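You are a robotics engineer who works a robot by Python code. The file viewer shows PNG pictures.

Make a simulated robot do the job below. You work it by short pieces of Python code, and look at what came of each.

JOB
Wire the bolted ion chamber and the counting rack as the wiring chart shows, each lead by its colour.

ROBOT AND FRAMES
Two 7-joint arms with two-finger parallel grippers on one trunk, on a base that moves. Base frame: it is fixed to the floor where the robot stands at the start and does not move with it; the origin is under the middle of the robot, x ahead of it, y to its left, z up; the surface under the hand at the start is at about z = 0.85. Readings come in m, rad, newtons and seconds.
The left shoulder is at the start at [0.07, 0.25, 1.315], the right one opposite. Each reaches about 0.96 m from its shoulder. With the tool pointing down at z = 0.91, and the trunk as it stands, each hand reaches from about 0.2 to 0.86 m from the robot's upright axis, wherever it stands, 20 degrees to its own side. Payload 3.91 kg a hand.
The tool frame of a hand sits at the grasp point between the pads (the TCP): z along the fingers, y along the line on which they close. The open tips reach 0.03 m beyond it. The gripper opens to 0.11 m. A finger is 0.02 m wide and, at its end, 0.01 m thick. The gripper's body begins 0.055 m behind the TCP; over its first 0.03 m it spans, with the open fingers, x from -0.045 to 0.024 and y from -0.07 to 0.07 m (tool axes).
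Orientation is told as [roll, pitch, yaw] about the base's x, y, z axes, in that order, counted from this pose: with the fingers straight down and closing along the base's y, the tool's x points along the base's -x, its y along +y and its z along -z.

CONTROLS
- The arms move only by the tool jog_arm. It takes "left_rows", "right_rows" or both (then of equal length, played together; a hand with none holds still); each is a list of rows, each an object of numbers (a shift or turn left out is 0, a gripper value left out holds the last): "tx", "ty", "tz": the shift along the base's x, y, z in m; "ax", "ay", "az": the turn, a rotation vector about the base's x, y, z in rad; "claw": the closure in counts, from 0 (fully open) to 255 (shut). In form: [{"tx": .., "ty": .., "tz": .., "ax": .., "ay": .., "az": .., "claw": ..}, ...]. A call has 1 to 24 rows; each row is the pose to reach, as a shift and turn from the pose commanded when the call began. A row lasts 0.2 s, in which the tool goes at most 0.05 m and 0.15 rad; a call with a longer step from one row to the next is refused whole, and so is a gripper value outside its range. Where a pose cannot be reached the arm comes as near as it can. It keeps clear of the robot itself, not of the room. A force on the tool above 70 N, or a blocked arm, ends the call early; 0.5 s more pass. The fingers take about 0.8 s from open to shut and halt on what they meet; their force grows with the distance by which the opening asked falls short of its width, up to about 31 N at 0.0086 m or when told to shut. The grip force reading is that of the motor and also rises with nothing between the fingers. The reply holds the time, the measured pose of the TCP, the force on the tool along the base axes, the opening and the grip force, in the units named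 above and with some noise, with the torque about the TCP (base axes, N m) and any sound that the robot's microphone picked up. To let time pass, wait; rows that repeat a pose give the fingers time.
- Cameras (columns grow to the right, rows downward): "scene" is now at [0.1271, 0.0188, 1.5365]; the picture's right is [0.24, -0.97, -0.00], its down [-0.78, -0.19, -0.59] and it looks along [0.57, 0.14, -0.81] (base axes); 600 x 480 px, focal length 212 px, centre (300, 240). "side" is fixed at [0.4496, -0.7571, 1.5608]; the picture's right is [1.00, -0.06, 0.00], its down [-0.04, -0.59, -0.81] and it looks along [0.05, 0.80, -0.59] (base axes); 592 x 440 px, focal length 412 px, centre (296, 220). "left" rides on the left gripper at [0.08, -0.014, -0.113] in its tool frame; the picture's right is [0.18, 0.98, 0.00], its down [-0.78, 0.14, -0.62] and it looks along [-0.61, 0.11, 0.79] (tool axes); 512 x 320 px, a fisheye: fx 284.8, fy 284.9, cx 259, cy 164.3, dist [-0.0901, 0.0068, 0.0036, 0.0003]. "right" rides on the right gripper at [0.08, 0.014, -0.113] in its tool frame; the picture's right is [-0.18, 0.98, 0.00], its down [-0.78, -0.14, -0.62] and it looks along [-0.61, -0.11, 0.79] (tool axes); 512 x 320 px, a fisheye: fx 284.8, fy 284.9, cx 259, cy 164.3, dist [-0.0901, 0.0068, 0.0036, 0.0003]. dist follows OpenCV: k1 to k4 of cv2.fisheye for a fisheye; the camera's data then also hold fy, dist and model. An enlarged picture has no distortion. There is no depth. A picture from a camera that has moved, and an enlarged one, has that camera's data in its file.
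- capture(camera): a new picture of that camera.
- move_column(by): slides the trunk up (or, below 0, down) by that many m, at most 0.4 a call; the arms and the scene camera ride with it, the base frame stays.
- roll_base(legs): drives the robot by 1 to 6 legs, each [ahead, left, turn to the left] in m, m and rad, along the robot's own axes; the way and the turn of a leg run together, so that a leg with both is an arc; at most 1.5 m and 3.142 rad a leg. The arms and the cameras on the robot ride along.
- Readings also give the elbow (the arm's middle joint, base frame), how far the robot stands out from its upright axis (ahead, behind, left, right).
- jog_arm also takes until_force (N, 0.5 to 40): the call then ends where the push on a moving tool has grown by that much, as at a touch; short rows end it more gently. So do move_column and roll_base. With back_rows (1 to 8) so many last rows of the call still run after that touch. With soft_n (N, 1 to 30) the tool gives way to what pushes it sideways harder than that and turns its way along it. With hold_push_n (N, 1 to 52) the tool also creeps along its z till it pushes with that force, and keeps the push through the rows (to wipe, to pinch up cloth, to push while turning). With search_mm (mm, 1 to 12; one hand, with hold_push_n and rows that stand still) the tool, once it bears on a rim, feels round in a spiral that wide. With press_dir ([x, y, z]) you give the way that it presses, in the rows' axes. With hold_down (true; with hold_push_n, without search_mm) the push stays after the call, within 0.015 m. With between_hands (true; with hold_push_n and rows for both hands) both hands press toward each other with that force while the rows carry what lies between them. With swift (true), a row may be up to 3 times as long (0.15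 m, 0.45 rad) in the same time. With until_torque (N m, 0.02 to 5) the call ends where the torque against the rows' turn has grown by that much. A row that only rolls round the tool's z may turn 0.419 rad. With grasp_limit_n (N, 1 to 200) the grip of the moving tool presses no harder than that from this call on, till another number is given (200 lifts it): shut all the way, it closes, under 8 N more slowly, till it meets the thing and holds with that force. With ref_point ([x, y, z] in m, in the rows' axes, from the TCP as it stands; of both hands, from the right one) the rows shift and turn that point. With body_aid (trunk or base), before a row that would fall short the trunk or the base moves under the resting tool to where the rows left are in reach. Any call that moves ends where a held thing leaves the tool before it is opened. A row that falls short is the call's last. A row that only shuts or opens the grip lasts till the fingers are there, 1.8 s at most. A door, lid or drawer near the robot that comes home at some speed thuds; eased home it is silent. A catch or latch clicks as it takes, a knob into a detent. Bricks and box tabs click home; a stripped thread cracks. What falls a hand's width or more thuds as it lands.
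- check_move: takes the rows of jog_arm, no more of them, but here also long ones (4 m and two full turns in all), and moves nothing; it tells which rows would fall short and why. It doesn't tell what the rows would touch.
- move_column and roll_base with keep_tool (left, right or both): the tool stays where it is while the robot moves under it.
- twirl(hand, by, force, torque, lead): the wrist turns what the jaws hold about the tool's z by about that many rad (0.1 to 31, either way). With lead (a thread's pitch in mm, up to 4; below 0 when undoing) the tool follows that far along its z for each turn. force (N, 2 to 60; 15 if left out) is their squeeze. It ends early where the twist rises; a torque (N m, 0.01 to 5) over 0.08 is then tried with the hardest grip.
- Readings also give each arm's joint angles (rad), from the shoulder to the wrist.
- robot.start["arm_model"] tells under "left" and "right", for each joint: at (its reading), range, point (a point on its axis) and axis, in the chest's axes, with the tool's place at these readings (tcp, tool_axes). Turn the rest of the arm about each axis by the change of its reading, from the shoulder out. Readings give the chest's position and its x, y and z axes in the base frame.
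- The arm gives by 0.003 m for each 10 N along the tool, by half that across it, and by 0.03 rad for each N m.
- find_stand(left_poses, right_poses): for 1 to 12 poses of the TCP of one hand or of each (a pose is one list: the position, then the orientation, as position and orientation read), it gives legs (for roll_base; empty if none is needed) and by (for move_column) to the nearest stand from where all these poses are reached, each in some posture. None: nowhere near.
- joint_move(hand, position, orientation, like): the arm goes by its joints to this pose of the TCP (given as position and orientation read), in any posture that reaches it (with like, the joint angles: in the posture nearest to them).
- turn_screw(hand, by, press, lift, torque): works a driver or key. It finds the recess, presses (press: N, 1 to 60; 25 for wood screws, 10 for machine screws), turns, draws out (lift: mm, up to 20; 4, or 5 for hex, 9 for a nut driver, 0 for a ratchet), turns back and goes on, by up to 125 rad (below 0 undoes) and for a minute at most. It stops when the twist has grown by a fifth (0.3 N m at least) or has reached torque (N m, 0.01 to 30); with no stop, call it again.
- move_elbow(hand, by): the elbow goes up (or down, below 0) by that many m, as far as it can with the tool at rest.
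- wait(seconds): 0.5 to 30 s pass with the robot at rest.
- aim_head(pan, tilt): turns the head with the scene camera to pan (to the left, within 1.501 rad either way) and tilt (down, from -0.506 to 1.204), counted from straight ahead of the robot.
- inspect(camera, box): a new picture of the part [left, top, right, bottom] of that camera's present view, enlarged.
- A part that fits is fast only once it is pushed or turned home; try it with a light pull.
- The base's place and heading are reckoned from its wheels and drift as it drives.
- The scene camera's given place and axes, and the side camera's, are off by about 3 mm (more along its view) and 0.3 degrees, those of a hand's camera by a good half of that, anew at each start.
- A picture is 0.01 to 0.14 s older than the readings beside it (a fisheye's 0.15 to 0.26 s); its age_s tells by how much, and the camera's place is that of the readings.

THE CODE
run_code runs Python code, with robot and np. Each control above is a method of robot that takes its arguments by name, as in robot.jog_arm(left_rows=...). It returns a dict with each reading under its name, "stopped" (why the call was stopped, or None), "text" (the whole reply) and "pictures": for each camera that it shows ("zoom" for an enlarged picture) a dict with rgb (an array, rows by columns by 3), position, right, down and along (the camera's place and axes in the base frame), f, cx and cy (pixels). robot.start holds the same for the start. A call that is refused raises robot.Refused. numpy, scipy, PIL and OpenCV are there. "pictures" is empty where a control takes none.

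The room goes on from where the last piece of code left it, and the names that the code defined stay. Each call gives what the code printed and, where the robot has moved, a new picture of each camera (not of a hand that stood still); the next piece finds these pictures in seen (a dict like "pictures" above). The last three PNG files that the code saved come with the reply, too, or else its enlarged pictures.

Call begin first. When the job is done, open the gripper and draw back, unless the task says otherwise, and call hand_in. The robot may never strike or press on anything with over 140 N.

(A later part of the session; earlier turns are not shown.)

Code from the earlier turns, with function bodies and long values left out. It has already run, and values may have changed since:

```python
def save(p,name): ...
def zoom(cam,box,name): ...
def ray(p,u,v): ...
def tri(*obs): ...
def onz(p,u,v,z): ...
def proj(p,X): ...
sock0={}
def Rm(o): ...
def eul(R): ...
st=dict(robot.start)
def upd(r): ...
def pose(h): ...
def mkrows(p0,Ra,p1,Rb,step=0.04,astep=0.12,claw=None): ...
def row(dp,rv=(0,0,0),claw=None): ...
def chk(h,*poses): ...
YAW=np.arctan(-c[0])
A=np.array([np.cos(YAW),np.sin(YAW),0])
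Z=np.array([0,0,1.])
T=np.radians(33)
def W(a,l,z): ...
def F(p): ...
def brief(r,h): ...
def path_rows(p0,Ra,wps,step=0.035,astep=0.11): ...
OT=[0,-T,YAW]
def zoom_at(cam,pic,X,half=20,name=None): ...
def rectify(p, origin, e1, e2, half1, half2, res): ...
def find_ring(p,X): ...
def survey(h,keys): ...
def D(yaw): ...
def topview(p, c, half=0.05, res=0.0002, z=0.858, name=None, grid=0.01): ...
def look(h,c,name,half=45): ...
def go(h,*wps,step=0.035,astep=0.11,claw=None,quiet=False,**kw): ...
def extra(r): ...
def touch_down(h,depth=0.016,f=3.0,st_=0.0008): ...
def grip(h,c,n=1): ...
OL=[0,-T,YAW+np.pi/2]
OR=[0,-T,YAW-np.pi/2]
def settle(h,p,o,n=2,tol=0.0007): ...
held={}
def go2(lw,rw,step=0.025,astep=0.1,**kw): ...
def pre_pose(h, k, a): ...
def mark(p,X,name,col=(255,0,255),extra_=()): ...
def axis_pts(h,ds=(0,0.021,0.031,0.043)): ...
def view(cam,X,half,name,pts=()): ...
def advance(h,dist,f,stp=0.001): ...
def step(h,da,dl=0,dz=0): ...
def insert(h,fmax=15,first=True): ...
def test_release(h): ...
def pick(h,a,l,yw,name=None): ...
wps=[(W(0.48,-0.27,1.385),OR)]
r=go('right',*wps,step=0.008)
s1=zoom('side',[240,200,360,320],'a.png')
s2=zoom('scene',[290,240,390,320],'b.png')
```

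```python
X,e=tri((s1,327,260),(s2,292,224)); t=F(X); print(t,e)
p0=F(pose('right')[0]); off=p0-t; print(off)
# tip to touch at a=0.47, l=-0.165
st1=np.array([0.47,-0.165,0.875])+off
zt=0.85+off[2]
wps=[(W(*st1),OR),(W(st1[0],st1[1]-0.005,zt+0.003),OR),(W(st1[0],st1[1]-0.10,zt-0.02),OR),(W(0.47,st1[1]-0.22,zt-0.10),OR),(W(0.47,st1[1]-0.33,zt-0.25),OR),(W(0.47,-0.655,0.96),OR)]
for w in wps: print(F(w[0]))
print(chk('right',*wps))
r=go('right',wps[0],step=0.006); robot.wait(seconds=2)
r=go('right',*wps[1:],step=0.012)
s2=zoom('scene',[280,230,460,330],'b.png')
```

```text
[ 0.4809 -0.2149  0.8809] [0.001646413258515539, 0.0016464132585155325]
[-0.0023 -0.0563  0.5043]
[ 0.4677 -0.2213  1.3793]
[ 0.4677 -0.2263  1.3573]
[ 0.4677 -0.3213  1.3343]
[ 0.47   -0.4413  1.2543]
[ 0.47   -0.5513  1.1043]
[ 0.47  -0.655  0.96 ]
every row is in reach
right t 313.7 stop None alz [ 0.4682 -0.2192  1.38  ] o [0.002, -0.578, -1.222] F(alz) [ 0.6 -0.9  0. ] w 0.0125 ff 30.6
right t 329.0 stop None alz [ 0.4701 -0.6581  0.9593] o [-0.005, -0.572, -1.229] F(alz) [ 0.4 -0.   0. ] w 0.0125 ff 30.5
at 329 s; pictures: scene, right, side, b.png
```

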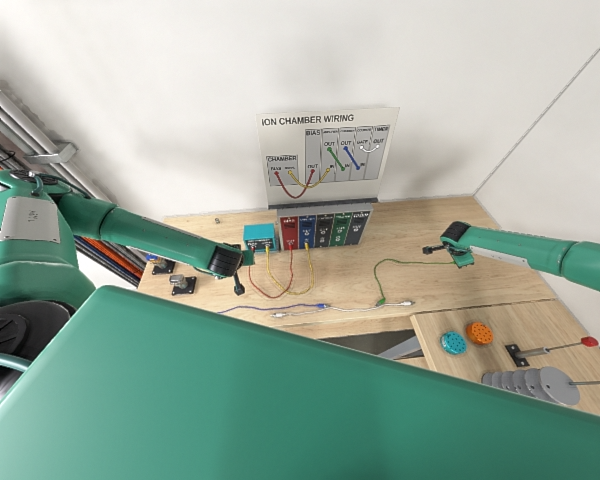

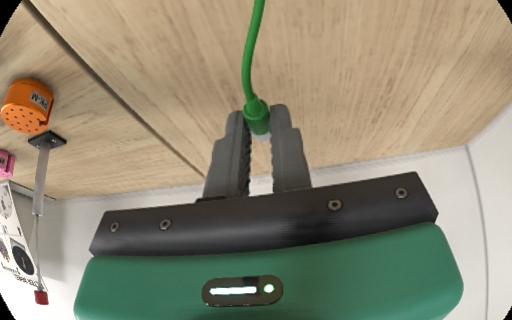

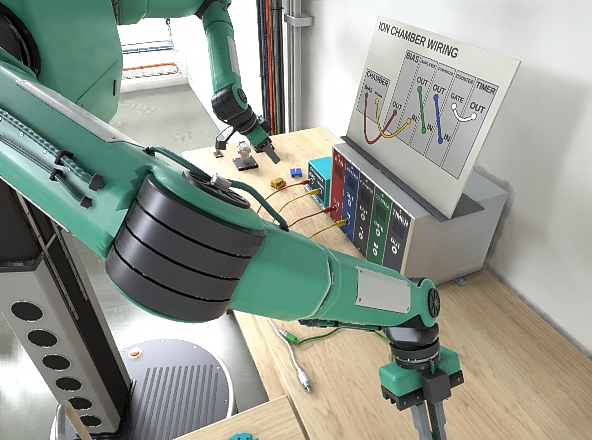

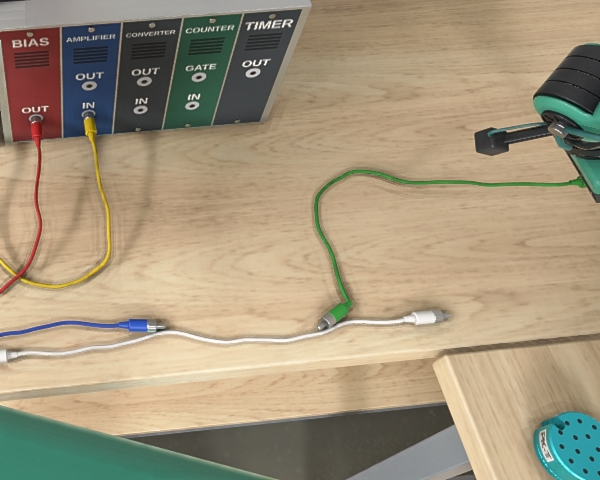

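```python
print(F(onz(s2,345,307,0.857)),F(onz(s2,320,329,0.857)))
for a,l,y in [(0.47,-0.22,90),(0.47,-0.27,90),(0.47,-0.32,90),(0.42,-0.32,90),(0.47,-0.32,60),(0.47,-0.36,45),(0.47,-0.36,0),(0.38,-0.36,130)]:
    o=[0,-T,YAW+np.radians(y)]
    print(a,l,y,chk('left',(W(a,-0.1,0.98),o),(W(a,l,0.95),o),(W(a,l,0.878),o)))
```

```text
[ 0.3842 -0.3732  0.857 ] [ 0.3625 -0.3368  0.857 ]
0.47 -0.22 90 every row is in reach
0.47 -0.27 90 left hand would fall short: row 3 (row 3: the arm would meet the robot's body; short by 0.042 m and 0.0 rad; the last pose is in reach with the trunk moved by -0.15 m; with body_aid the robot looks for a place from which the rows are in reach)
0.47 -0.32 90 left hand would fall short: row 2, 3 (row 2: the arm would meet the robot's body; short by 0.036 m and 0.0 rad; the last pose is in reach with the trunk moved by -0.3 m; with body_aid the robot looks for a place from which the rows are in reach)
0.42 -0.32 90 left hand would fall short: row 2, 3 (row 2: the arm would meet the robot's body; short by 0.03 m and 0.0 rad; the last pose is in reach with the trunk moved by -0.2 m; with body_aid the robot looks for a place from which the rows are in reach)
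0.47 -0.32 60 left hand would fall short: row 2, 3 (row 2: the arm would meet the robot's body; short by 0.016 m and 0.0 rad; the last pose is in reach with the trunk moved by -0.15 m; with body_aid the robot looks for a place from which the rows are in reach)
0.47 -0.36 45 left hand would fall short: row 2, 3 (row 2: the arm would meet the robot's body; short by 0.038 m and 0.0 rad; the last pose is in reach with the trunk moved by -0.25 m; with body_aid the robot looks for a place from which the rows are in reach)
0.47 -0.36 0 every row is in reach
0.38 -0.36 130 left hand would fall short: row 2, 3 (row 2: joint 2 at its end (1 is at the shoulder); short by 0.045 m and 0.0 rad; the last pose is in reach with the trunk moved by -0.25 m; with body_aid the robot looks for a place from which the rows are in reach)
at 329 s; pictures: scene, side
```

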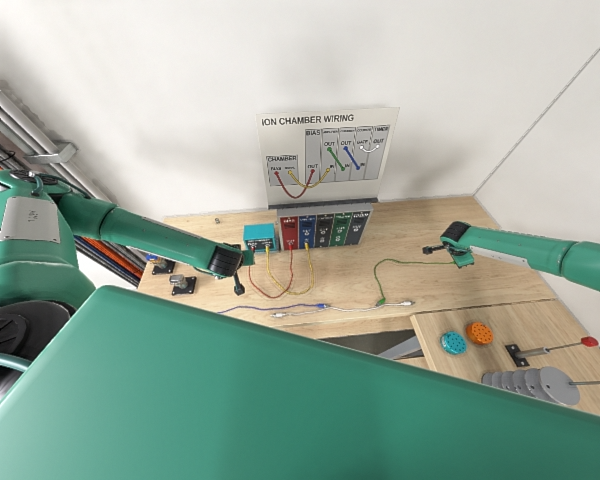

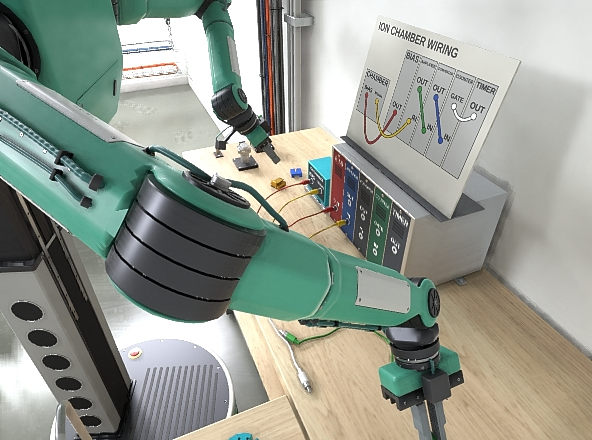

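```python
r=go('right',(W(0.48,-0.69,0.90),OR),(W(0.48,-0.69,0.8815),OR),step=0.008)
r=grip('right',185,3)
OV=[0,0,YAW]
r=go('right',(W(0.48,-0.685,0.95),OR),(W(0.44,-0.42,0.98),[0,-0.2,YAW-0.5]),(W(0.42,-0.37,0.93),OV))
robot.wait(seconds=0.5)
pr=look('right',(0.40,-0.37),'a.png',half=70)
s2=zoom('side',[260,290,360,380],'b.png')
```

```text
right t 331.9 stop None alz [ 0.48   -0.6884  0.8811] o [0.0, -0.579, -1.224] F(alz) [-0.2  0.3 -0.7] w 0.0125 ff 30.9
right t 332.8 stop None alz [ 0.4801 -0.6886  0.8809] o [-0.002, -0.579, -1.224] F(alz) [0.4 0.7 0.8] w 0.0308 ff 0.1
right t 337.0 stop None alz [ 0.4198 -0.3706  0.9302] o [0.004, 0.006, 0.345] F(alz) [0.1 0.4 0.5] w 0.0308 ff 0.1
at 338 s; pictures: scene, right, side, a.png, b.png
```

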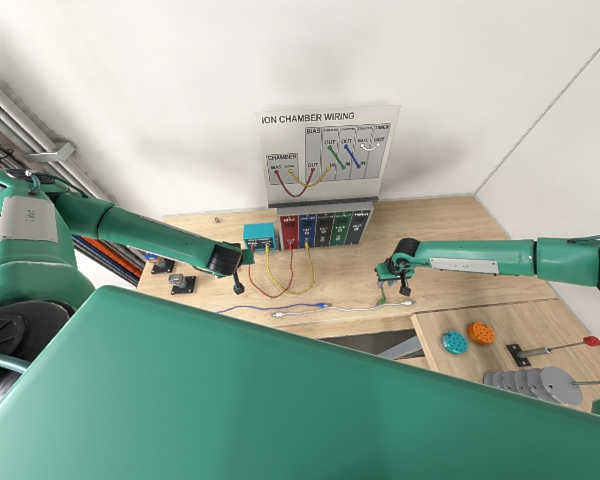

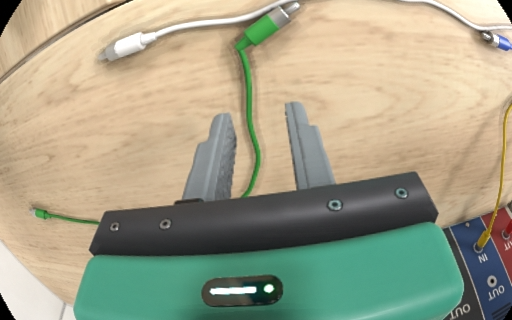

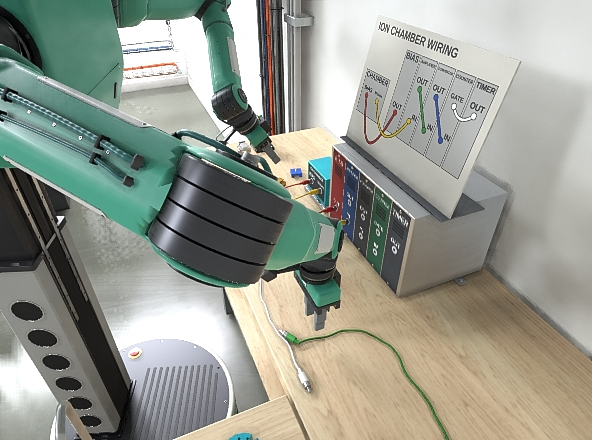

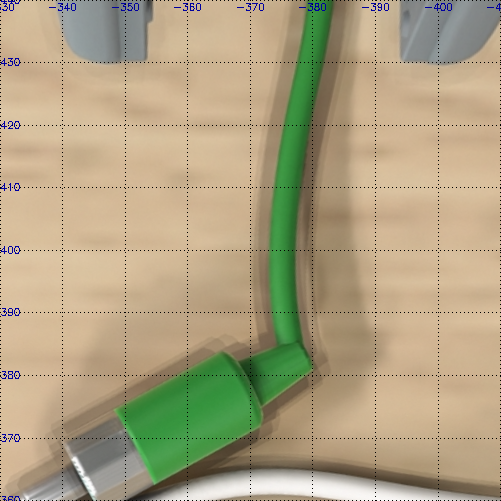

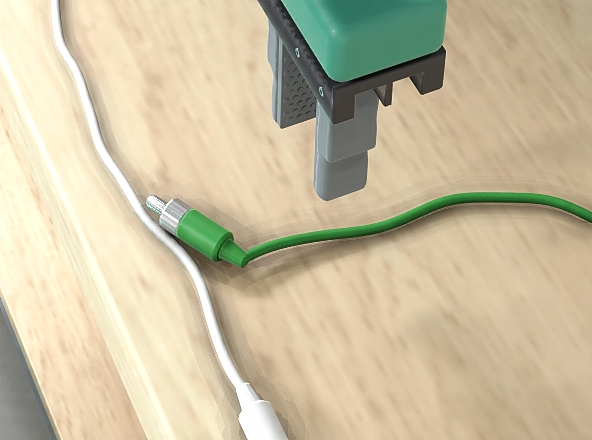

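```python
g=W(0.414,-0.3772,0.888); o=[0,0,YAW-np.radians(6)]
r=go('right',(g,o),step=0.012); r=settle('right',g,o,1,0.0012)
r=upd(robot.jog_arm(right_rows=[row((0,0,-0.0007*(i+1))) for i in range(18)],until_force=3.0)); brief(r,'right')
r=upd(robot.jog_arm(right_rows=[row((0,0,0),claw=255)]*3,grasp_limit_n=12)); brief(r,'right')
if 0.002<r['right_width']<0.007:
    o2=[0,0,YAW-np.radians(85)]
    r=go('right',(W(0.425,-0.378,0.895),o),(W(0.46,-0.35,0.905),[0,0,YAW-0.5]),(W(0.48,-0.24,0.895),o2),step=0.012,astep=0.07)
    robot.wait(seconds=0.5)
s2=zoom('scene',[280,230,460,330],'b.png')
```

```text
right t 338.8 stop None alz [ 0.4154 -0.3763  0.8889] o [0.001, -0.002, 0.245] F(alz) [-0.6  0.4  0.5] w 0.0308 ff 0.1
right t 343.4 stop stopped in row 13 (right hand): the force on the tool changed by as much as was asked; the commanded pose now lies on the row's line, as far along as the tool got alz [ 0.4138 -0.3757  0.8798] o [0.001, 0.001, 0.239] F(alz) [ 0.2 -0.4  0.2] w 0.0308 ff 0.1
right t 345.4 stop None alz [ 0.4139 -0.3762  0.88  ] o [-0.001, -0.001, 0.237] F(alz) [ 0.3 -0.4  0.7] w 0.004 ff 11.9
right t 351.6 stop None alz [ 0.4787 -0.2413  0.8945] o [-0.001, -0.006, -1.132] F(alz) [ 0.2 -0.3  0.1] w 0.004 ff 12.2
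at 352 s; pictures: scene, right, side, b.png
```

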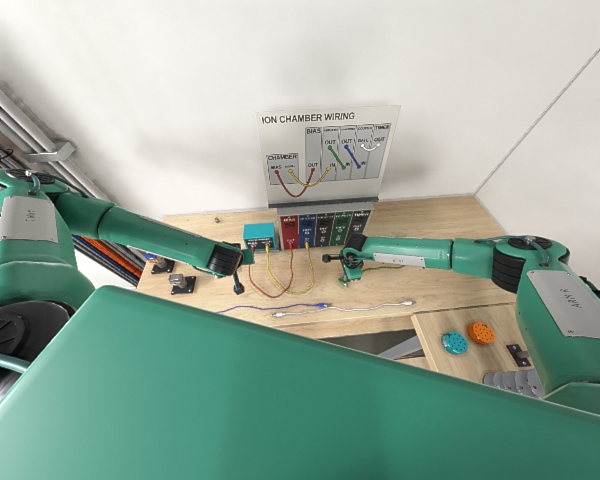

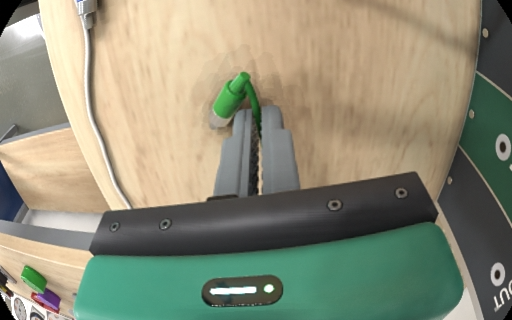

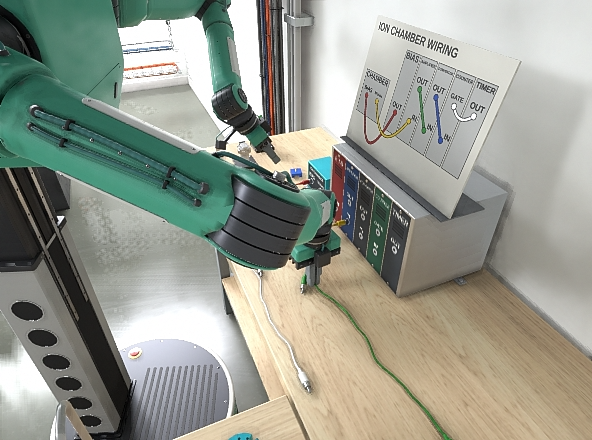

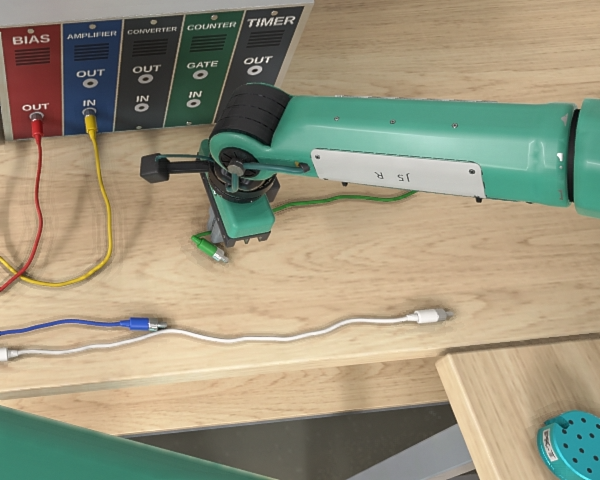

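```python
o2=[0,0,YAW-np.pi/2]
r=go('right',(W(0.48,-0.235,0.955),o2),(W(0.48,-0.18,0.955),o2),step=0.008)
robot.wait(seconds=1.5)
z_=zoom('scene',[310,250,370,300],'a.png')
r=go('right',(W(0.48,-0.183,0.942),o2),(W(0.48,-0.205,0.932),o2),(W(0.48,-0.232,0.91),o2),(W(0.48,-0.255,0.884),o2),step=0.004)
robot.wait(seconds=0.5)
s2=zoom('scene',[280,230,460,330],'b.png')
```

```text
right t 355.6 stop None alz [ 0.481  -0.1794  0.955 ] o [-0.005, 0.003, -1.222] F(alz) [-0.   0.2  0.6] w 0.004 ff 12.0
right t 364.3 stop None alz [ 0.4801 -0.2567  0.8836] o [0.002, 0.002, -1.231] F(alz) [ 0.3 -0.3 -0.6] w 0.004 ff 12.1
at 365 s; pictures: scene, right, side, a.png, b.png
```

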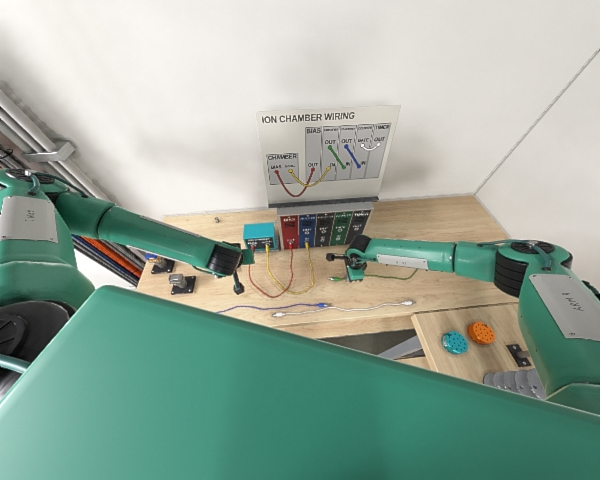

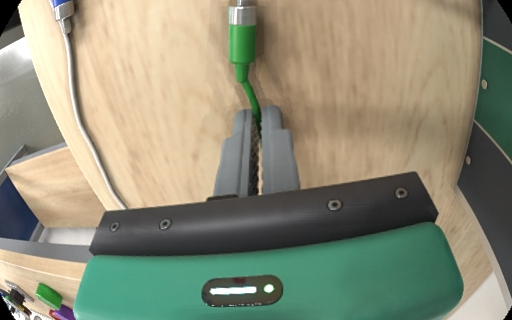

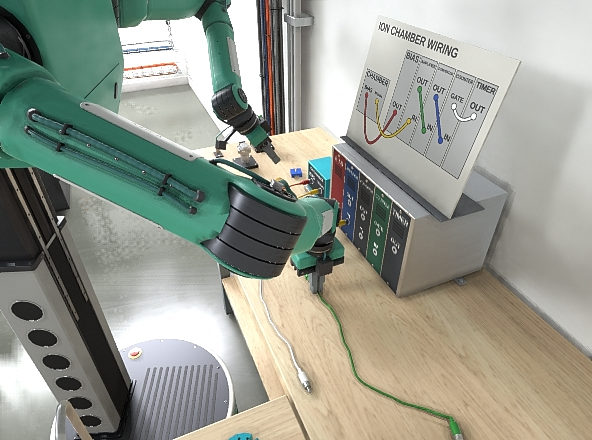

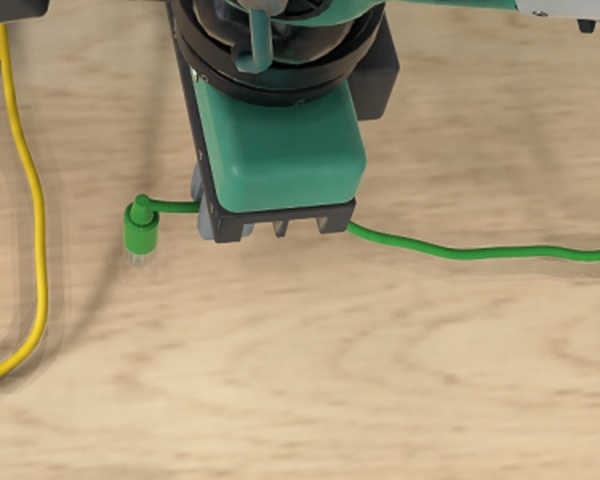

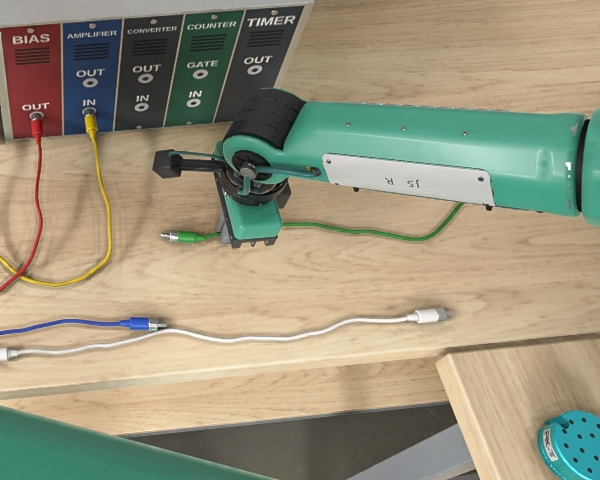

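```python
r=upd(robot.jog_arm(right_rows=[row((0,0,-0.002))]+[row((0,0,-0.002),claw=185)]*3,grasp_limit_n=200)); brief(r,'right')
sd=zoom('side',[410,380,500,439],'c.png')
r=go('right',(W(0.48,-0.26,0.96),o2),(W(0.50,-0.60,0.96),OR))
pic=robot.capture(camera='right')['pictures']['right']
topview(pic,(0.50,-0.62),half=0.1,res=0.0004,name='b.png',grid=0.02)
wps=[(W(0.50,0.05,1.03),OT),(W(0.48,-0.10,1.01),[0,-T,YAW+0.9]),(W(0.475,-0.215,0.98),OL),(W(0.475,-0.215,0.94),OL)]
r=go('left',*wps)
robot.wait(seconds=0.5)
pl=look('left',(0.475,-0.20),'a.png')
```

```text
right t 367.2 stop None alz [ 0.4803 -0.2552  0.881 ] o [0.002, 0.002, -1.231] F(alz) [ 0.3 -1.   0.9] w 0.03 ff 0.0
right t 370.8 stop None alz [ 0.4983 -0.5986  0.9604] o [0.004, -0.578, -1.224] F(alz) [0.1 0.9 0.1] w 0.03 ff 0.0
left t 375.6 stop None alz [ 0.4758 -0.2162  0.9398] o [-0.001, -0.581, 1.913] F(alz) [ 0.3 -0.   0.5] w 0.03 ff 0.0
at 376 s; pictures: scene, right, left, side, c.png, b.png, a.png
```

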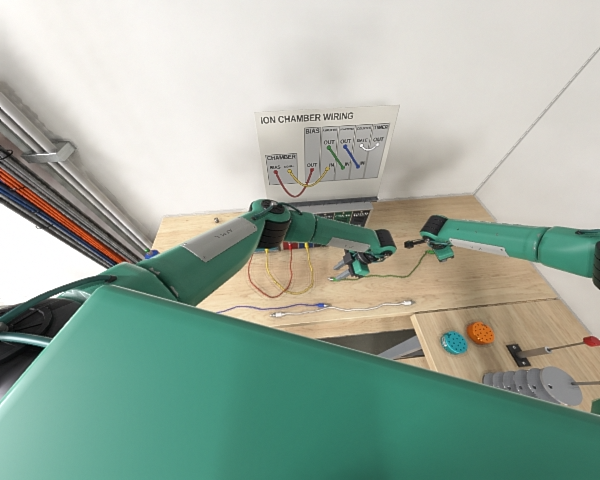

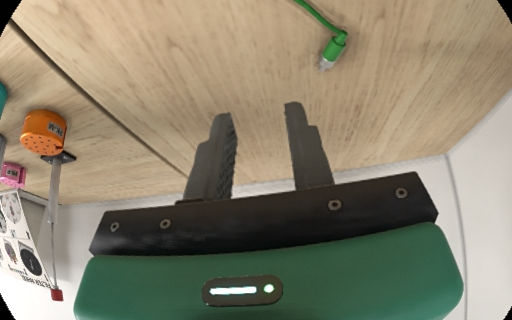

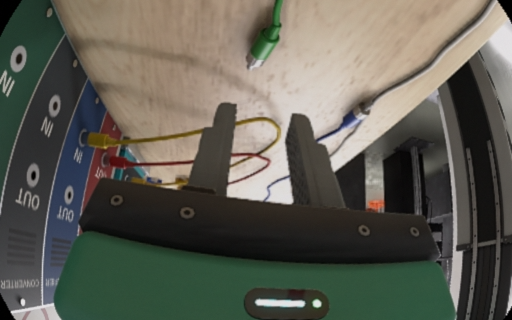

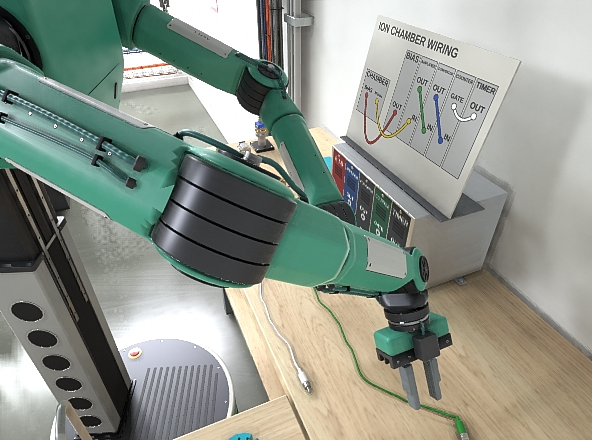

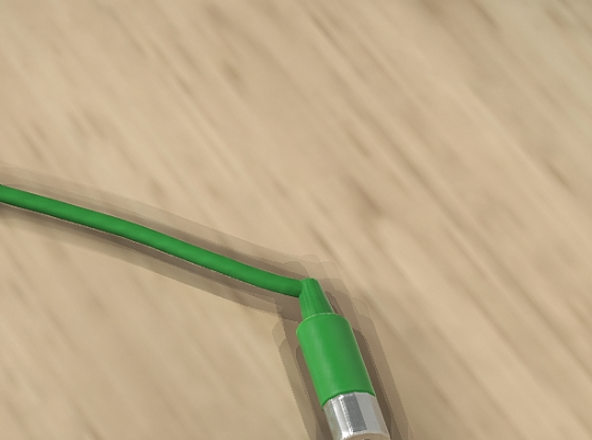

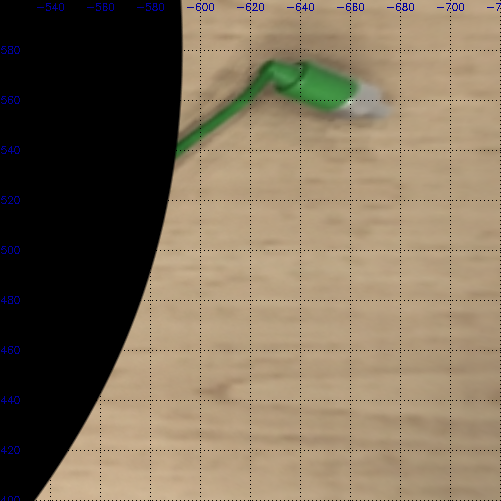

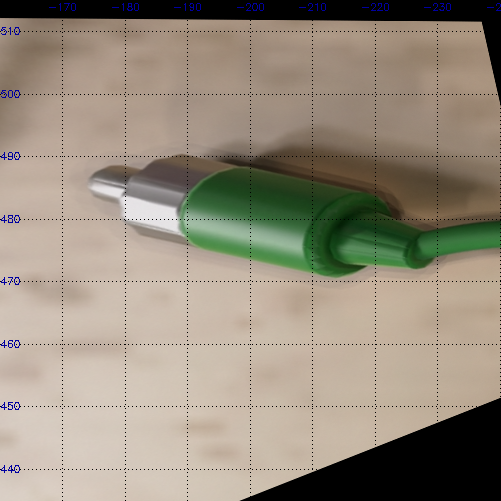

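```python
pl=pick('left',0.478,-0.217,YAW+np.radians(78),'a.png')
o=[0,-T,YAW-np.radians(109)]
print(chk('right',(W(0.569,-0.634,0.94),o),(W(0.569,-0.636,0.878),o)))
r=go('right',(W(0.569,-0.634,0.94),o),step=0.02)
robot.wait(seconds=0.5)
pr=look('right',(0.565,-0.647),'b.png')
```

```text
left t 378.9 stop None alz [ 0.4779 -0.2168  0.8906] o [0.003, -0.576, 1.706] F(alz) [0.1 0.1 0.5] w 0.03 ff 0.0
left t 382.6 stop stopped in row 16 (left hand): the force on the tool changed by as much as was asked; the commanded pose now lies on the row's line, as far along as the tool got alz [ 0.4766 -0.2188  0.8811] o [0.003, -0.576, 1.706] F(alz) [1.1 0.3 0.3] w 0.03 ff 0.0
left t 383.6 stop None alz [ 0.4763 -0.2174  0.882 ] o [0.004, -0.579, 1.705] F(alz) [-0.3 -0.4  0.6] w 0.0124 ff 30.8
right hand would fall short: row 2 (row 2: the arm is stretched; short by 0.015 m and 0.0 rad; the last pose is in reach with the trunk moved by -0.05 m; with body_aid the robot looks for a place from which the rows are in reach)
right t 385.5 stop None alz [ 0.5687 -0.6339  0.9393] o [-0.002, -0.58, -1.559] F(alz) [-0.5  0.4  0.3] w 0.03 ff 0.0
at 386 s; pictures: scene, right, left, side, a.png, b.png
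```

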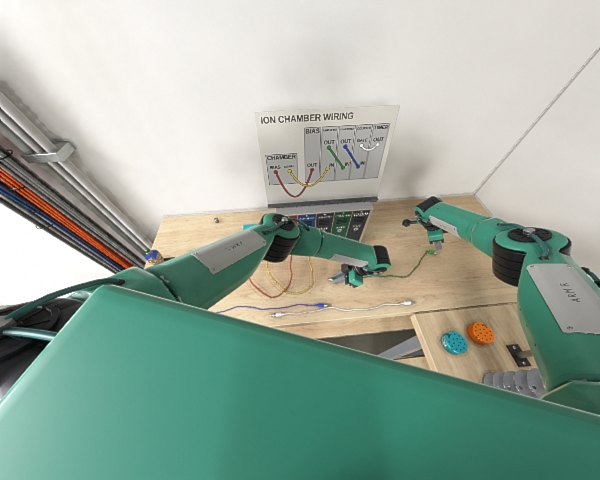

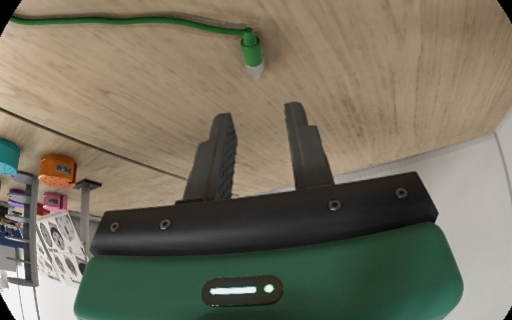

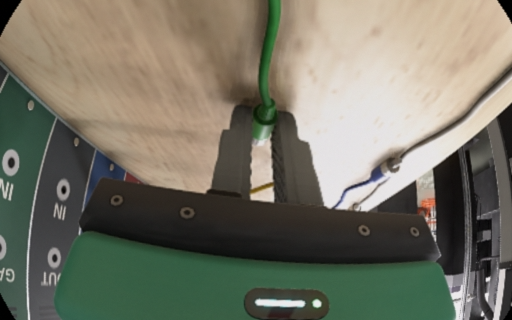

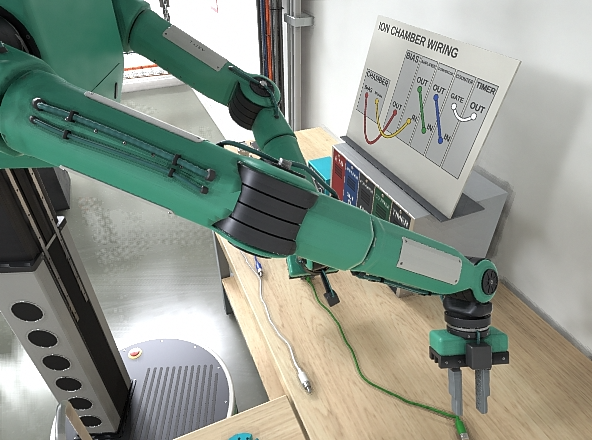

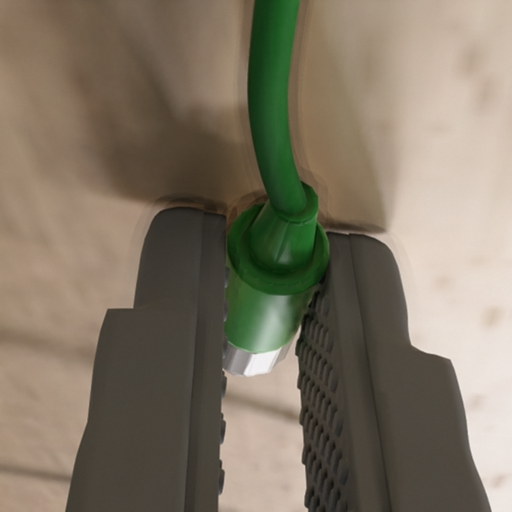

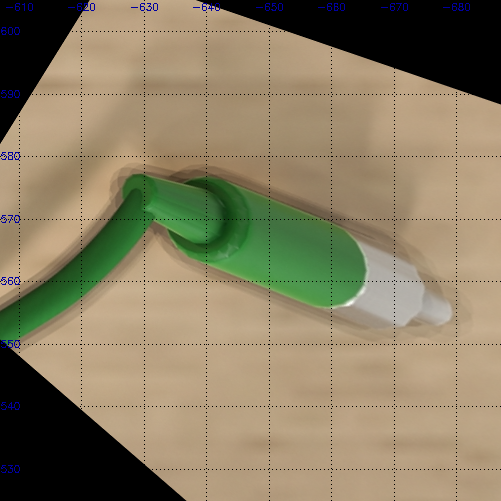

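```python
p0,_=pose('left'); r=go('left',(p0+0.02*Z,None),step=0.01)
r=upd(robot.move_column(by=-0.06,keep_tool='both')); brief(r,'left'); brief(r,'right'); print(extra(r),r['chest position'])
robot.wait(seconds=0.5)
pr=look('right',(0.565,-0.647),'b.png')
o=[0,-T,YAW-np.radians(111)]
print(chk('right',(W(0.570,-0.639,0.876),o)))
```

```text
left t 387.0 stop None alz [ 0.4773 -0.2174  0.9002] o [0.003, -0.575, 1.705] F(alz) [ 0.1 -0.3 -0.2] w 0.0125 ff 31.3
left t 388.6 stop None alz [ 0.4771 -0.2168  0.9004] o [0.003, -0.575, 1.705] F(alz) [ 0.7  0.3 -0.2] w 0.0125 ff 31.1
right t 388.6 stop None alz [ 0.5697 -0.6341  0.9377] o [0.001, -0.578, -1.556] F(alz) [ 0.4 -0.7  0.4] w 0.03 ff 0.0
[] [0.0079, -0.0025, 1.3599]
every row is in reach
at 389 s; pictures: scene, left, side, b.png
```

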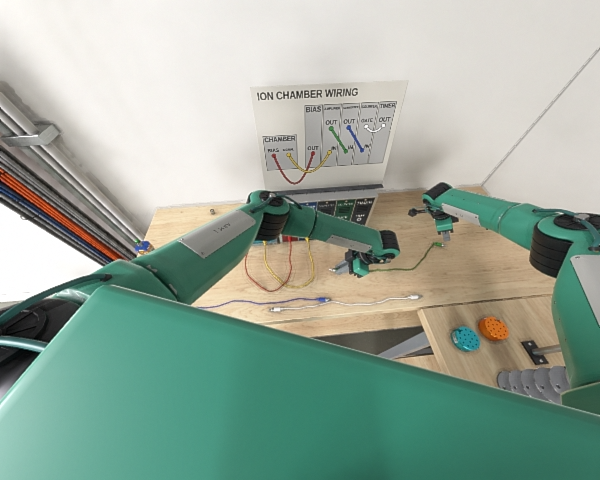

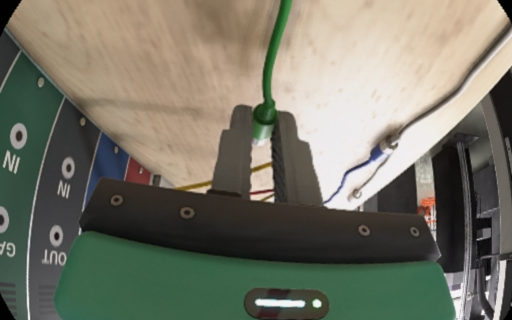

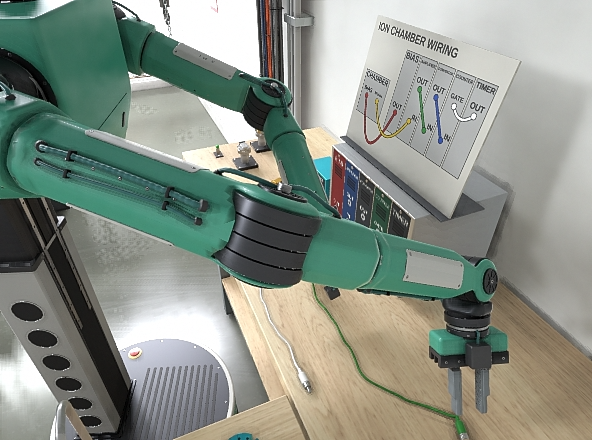

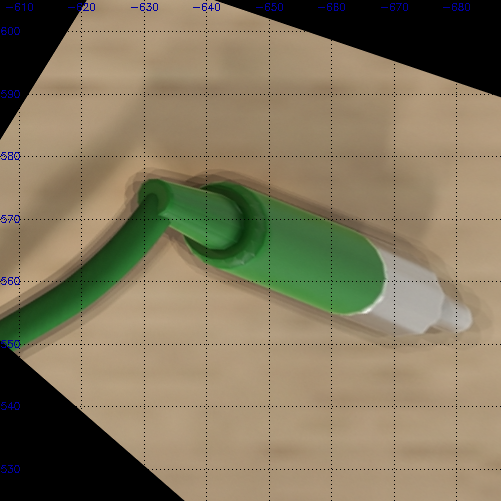

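```python
pr=pick('right',0.5698,-0.6405,YAW-np.radians(111),'c.png')
o=[0,-T,YAW-np.radians(111)]
lw=[(W(0.477,-0.22,0.95),OL),(W(0.49,-0.21,1.0),OL),(W(0.50,-0.02,1.02),[0,-T,YAW+0.8]),(W(0.55,0.05,1.0),OT)]
rw=[(W(0.56,-0.635,0.94),o),(W(0.51,-0.64,1.0),OR),(W(0.50,-0.39,1.01),[0,-T,YAW-0.8]),(W(0.56,-0.19,0.99),OT)]
r=go2(lw,rw)
assert np.linalg.norm(pose('left')[0]-lw[-1][0])<0.01
g=pre_pose('right','conI',0.592); print(F(g))
r=go2([(W(0.545,0.025,0.995),OT)],[(g,OT)],step=0.015)
r=settle('right',g,OT); brief(r,'right')
va=view('right',sock0['conI'],43,'a.png',axis_pts('right'))
vb=view('left',sock0['conI'],30,'b.png',axis_pts('right'))
```

```text
right t 392.1 stop None alz [ 0.5699 -0.6413  0.888 ] o [0.003, -0.574, -1.599] F(alz) [ 0.7  0.7 -0.3] w 0.03 ff 0.0
right t 395.0 stop stopped in row 12 (right hand): the force on the tool changed by as much as was asked; the commanded pose now lies on the row's line, as far along as the tool got alz [ 0.5691 -0.6415  0.8801] o [0.003, -0.574, -1.599] F(alz) [ 0.5 -0.1 -0.3] w 0.03 ff 0.1
right t 396.4 stop None alz [ 0.5679 -0.6424  0.8799] o [0.002, -0.574, -1.597] F(alz) [ 0.3 -0.4  0.6] w 0.0127 ff 31.4
left t 404.0 stop None alz [0.5514 0.0504 0.9995] o [-0.001, -0.58, 0.348] F(alz) [-0.6  0.3 -0.6] w 0.0124 ff 30.9
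right t 404.0 stop None alz [ 0.5609 -0.1887  0.9906] o [0.001, -0.579, 0.347] F(alz) [ 0.  -0.2  0.5] w 0.0127 ff 31.1
[ 0.592  -0.1724  0.9293]
left t 406.0 stop None alz [0.545  0.0239 0.9946] o [-0.004, -0.57, 0.349] F(alz) [ 0.7 -0.4  0.1] w 0.0124 ff 31.2
right t 406.0 stop None alz [ 0.5907 -0.1708  0.9288] o [0.002, -0.575, 0.35] F(alz) [ 0.1 -0.3 -0.3] w 0.0127 ff 31.4
right t 408.3 stop None alz [ 0.5926 -0.1726  0.9293] o [-0.001, -0.573, 0.343] F(alz) [ 0.6 -0.1 -0.9] w 0.0127 ff 31.1
at 408 s; pictures: scene, right, left, side, c.png, a.png, b.png
```

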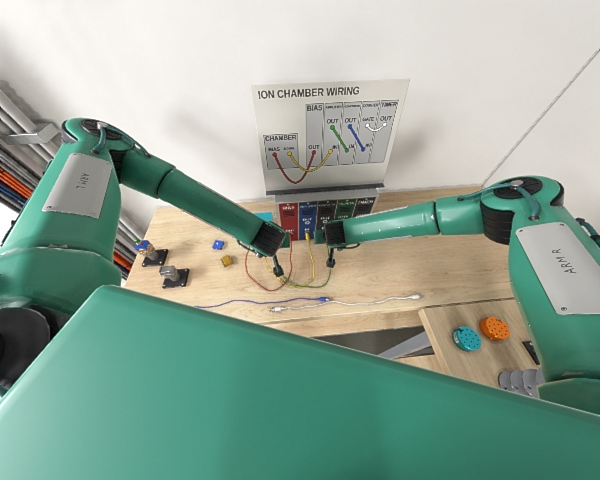

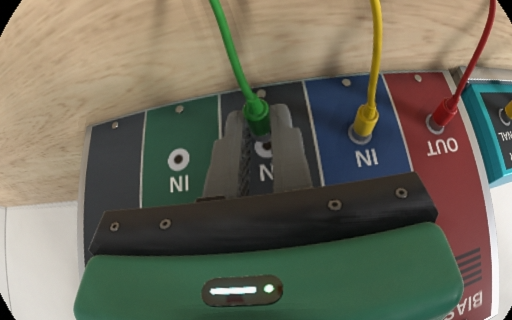

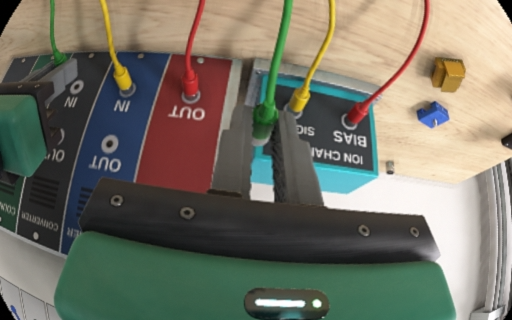

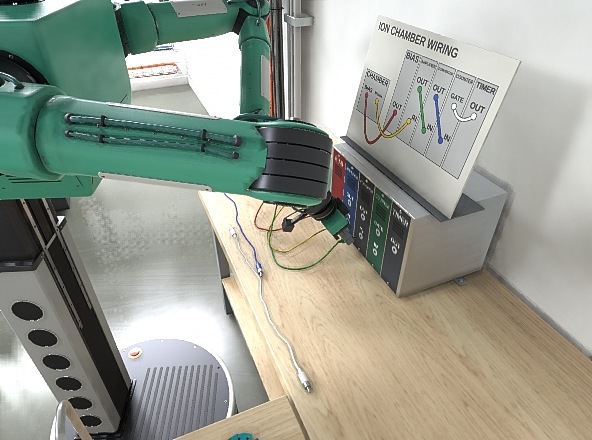

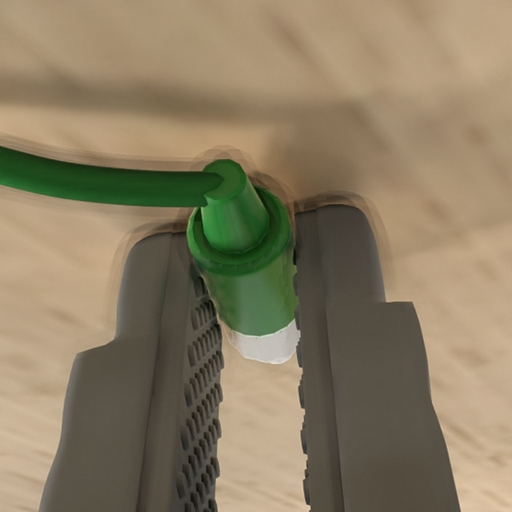

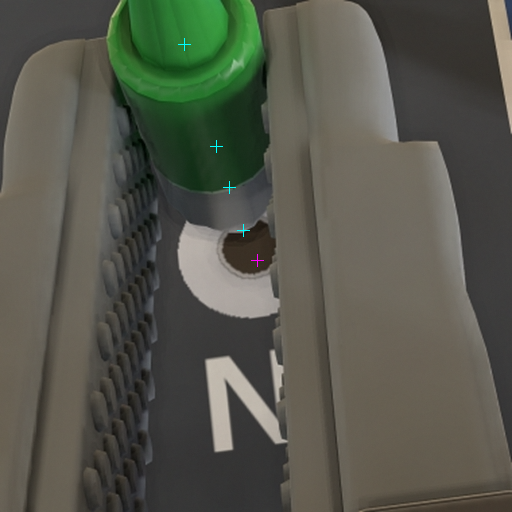

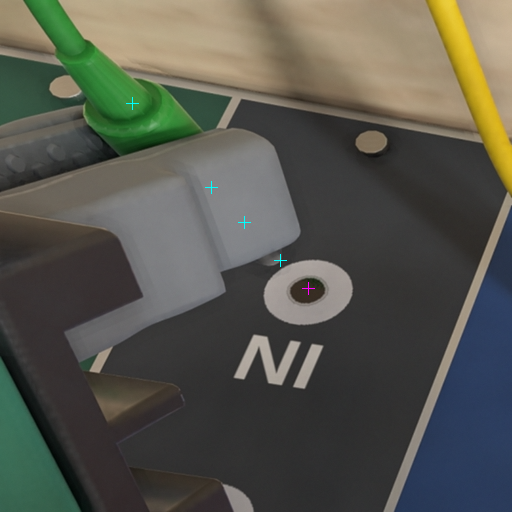

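```python
r,f=step('right',0.001,0.0,0.0004)
ok=insert('right')
va=view('right',sock0['conI'],43,'a.png')
if ok:
    r=test_release('right')
    vb=view('left',sock0['conI'],25,'b.png')
```

```text
right alz [ 0.5928 -0.1739  0.9307] F [-0.6  0.1 -0.1] tq [0.02, -0.03, 0.02] w 0.0127 []
right t 412.7 stop stopped in row 15 (right hand): the force on the tool changed by as much as was asked; the commanded pose now lies on the row's line, as far along as the tool got alz [ 0.6044 -0.1742  0.9307] o [0.0, -0.574, 0.343] F(alz) [-1.7 -1.  -0.8] w 0.0127 ff 31.1
["right joints allow a turn about the tool's z of: [5.411, -1.745]", "stopped in row 15 (right hand): the force on the tool changed by as much as was asked; the commanded pose now lies on the row's line, as far along as the tool got"]
right alz [ 0.6045 -0.1738  0.9307] F [-5.8 -0.2  1.1] tq [-0.05, 0.09, -0.06] w 0.0127 []
right alz [ 0.6046 -0.1737  0.9307] F [-7.6  0.6  0.5] tq [-0.05, 0.13, -0.03] w 0.0127 []
right alz [ 0.6107 -0.1728  0.9291] F [-2.6  1.  -2.8] tq [-0.01, 0.15, 0.05] w 0.0126 []
right alz [ 0.6108 -0.1728  0.9291] F [-4.4  1.6 -2.1] tq [-0.04, 0.21, 0.05] w 0.0126 []
right alz [ 0.611  -0.1729  0.9303] F [-6.3  1.2 -1.5] tq [-0.05, 0.23, 0.05] w 0.0126 []
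right alz [ 0.6115 -0.173   0.9303] F [-8.9  0.1 -1.4] tq [-0.06, 0.29, 0.01] w 0.0126 []
right alz [ 0.612  -0.173   0.9303] F [-11.5   0.9  -1. ] tq [-0.09, 0.26, 0.06] w 0.0126 []
right alz [ 0.6144 -0.1732  0.9289] F [-8.5  1.6 -2.3] tq [-0.06, 0.27, 0.05] w 0.0126 []
right alz [ 0.6156 -0.1734  0.9312] F [-8.7  0.1 -0.2] tq [-0.04, 0.17, 0.07] w 0.0126 ['heard: snap']
right alz [ 0.6159 -0.1734  0.9312] F [-9.1  0.4  1.6] tq [-0.02, 0.14, 0.02] w 0.0126 []
right alz [ 0.6161 -0.1734  0.9314] F [-14.8   0.8  -0.8] tq [-0.11, 0.33, 0.02] w 0.0126 []
right alz [ 0.6163 -0.1741  0.9294] F [-16.5  -0.7  -1.2] tq [-0.11, 0.35, 0.0] w 0.0126 []
snap True
(0.6162 -11.9) (0.6162 -7.3) (0.6161 -4.0) (0.6159 -0.5) (0.6160 -2.1) (0.6159 1.2) (0.6159 2.9) (0.6159 -1.1) (0.6160 -5.1) (0.6161 -8.3) (0.6162 -11.1) (0.6162 -10.5) (0.6162 -4.9) (0.6160 -2.9) 
right t 438.2 stop None alz [ 0.6162 -0.1743  0.9293] o [0.0, -0.568, 0.349] F(alz) [-0.7  0.2  0.1] w 0.0306 ff 0.0
right t 439.4 stop None alz [ 0.6033 -0.1751  0.9605] o [-0.002, -0.574, 0.35] F(alz) [ 0.2 -0.2 -0.2] w 0.0306 ff 0.1
at 439 s; pictures: scene, right, side, a.png, b.png
```

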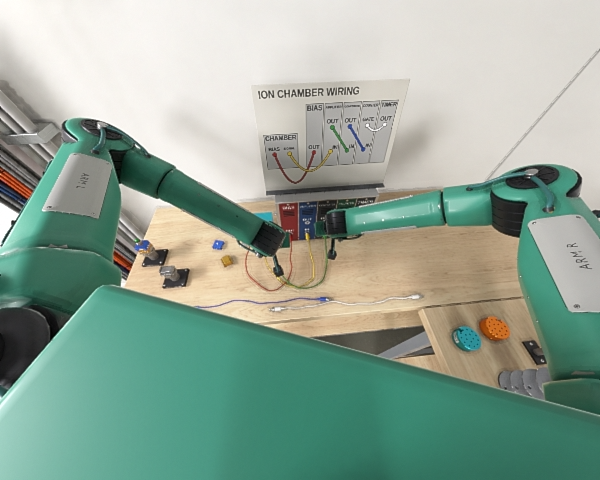

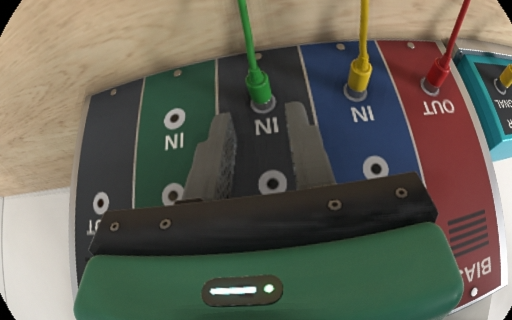

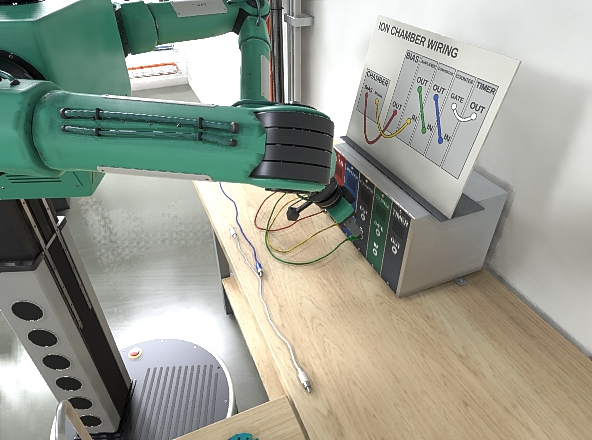

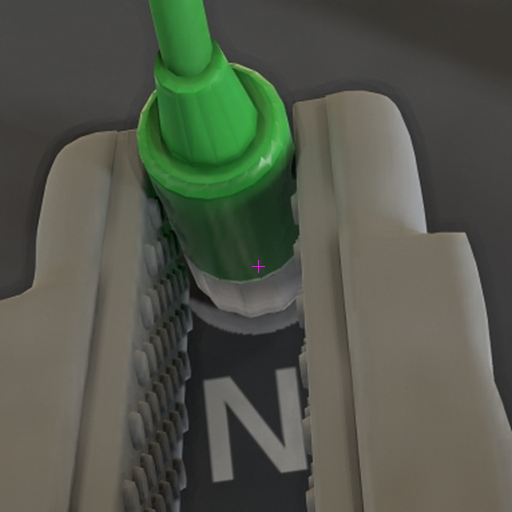

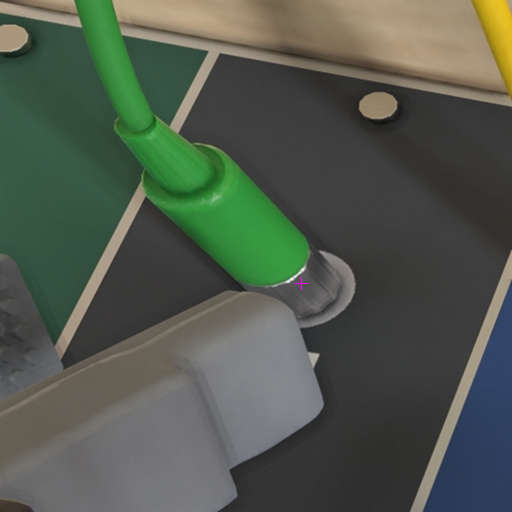

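```python
r=go('right',(W(0.575,-0.20,1.01),OT),(W(0.545,-0.30,1.04),OT),step=0.02)
g=pre_pose('left','ampO',0.592); print(F(g))
r=go('left',(g-0.025*A+0.02*Z,OT),(g,OT),step=0.015)
r=settle('left',g,OT); brief(r,'left')
va=view('left',sock0['ampO'],43,'a.png',axis_pts('left'))
vb=view('right',sock0['ampO'],30,'b.png',axis_pts('left'))
```

```text
right t 442.3 stop None alz [ 0.5456 -0.299   1.0409] o [-0.002, -0.574, 0.35] F(alz) [ 0.8 -0.1  0.8] w 0.0306 ff 0.0
[ 0.592  -0.1042  0.989 ]
left t 445.9 stop None alz [ 0.5923 -0.1051  0.9895] o [0.0, -0.578, 0.347] F(alz) [-1.   0.4  0. ] w 0.0124 ff 30.9
left t 448.0 stop None alz [ 0.5923 -0.1049  0.989 ] o [0.0, -0.578, 0.347] F(alz) [-1.1 -0.4  0.5] w 0.0124 ff 30.7
at 448 s; pictures: scene, right, left, side, a.png, b.png
```

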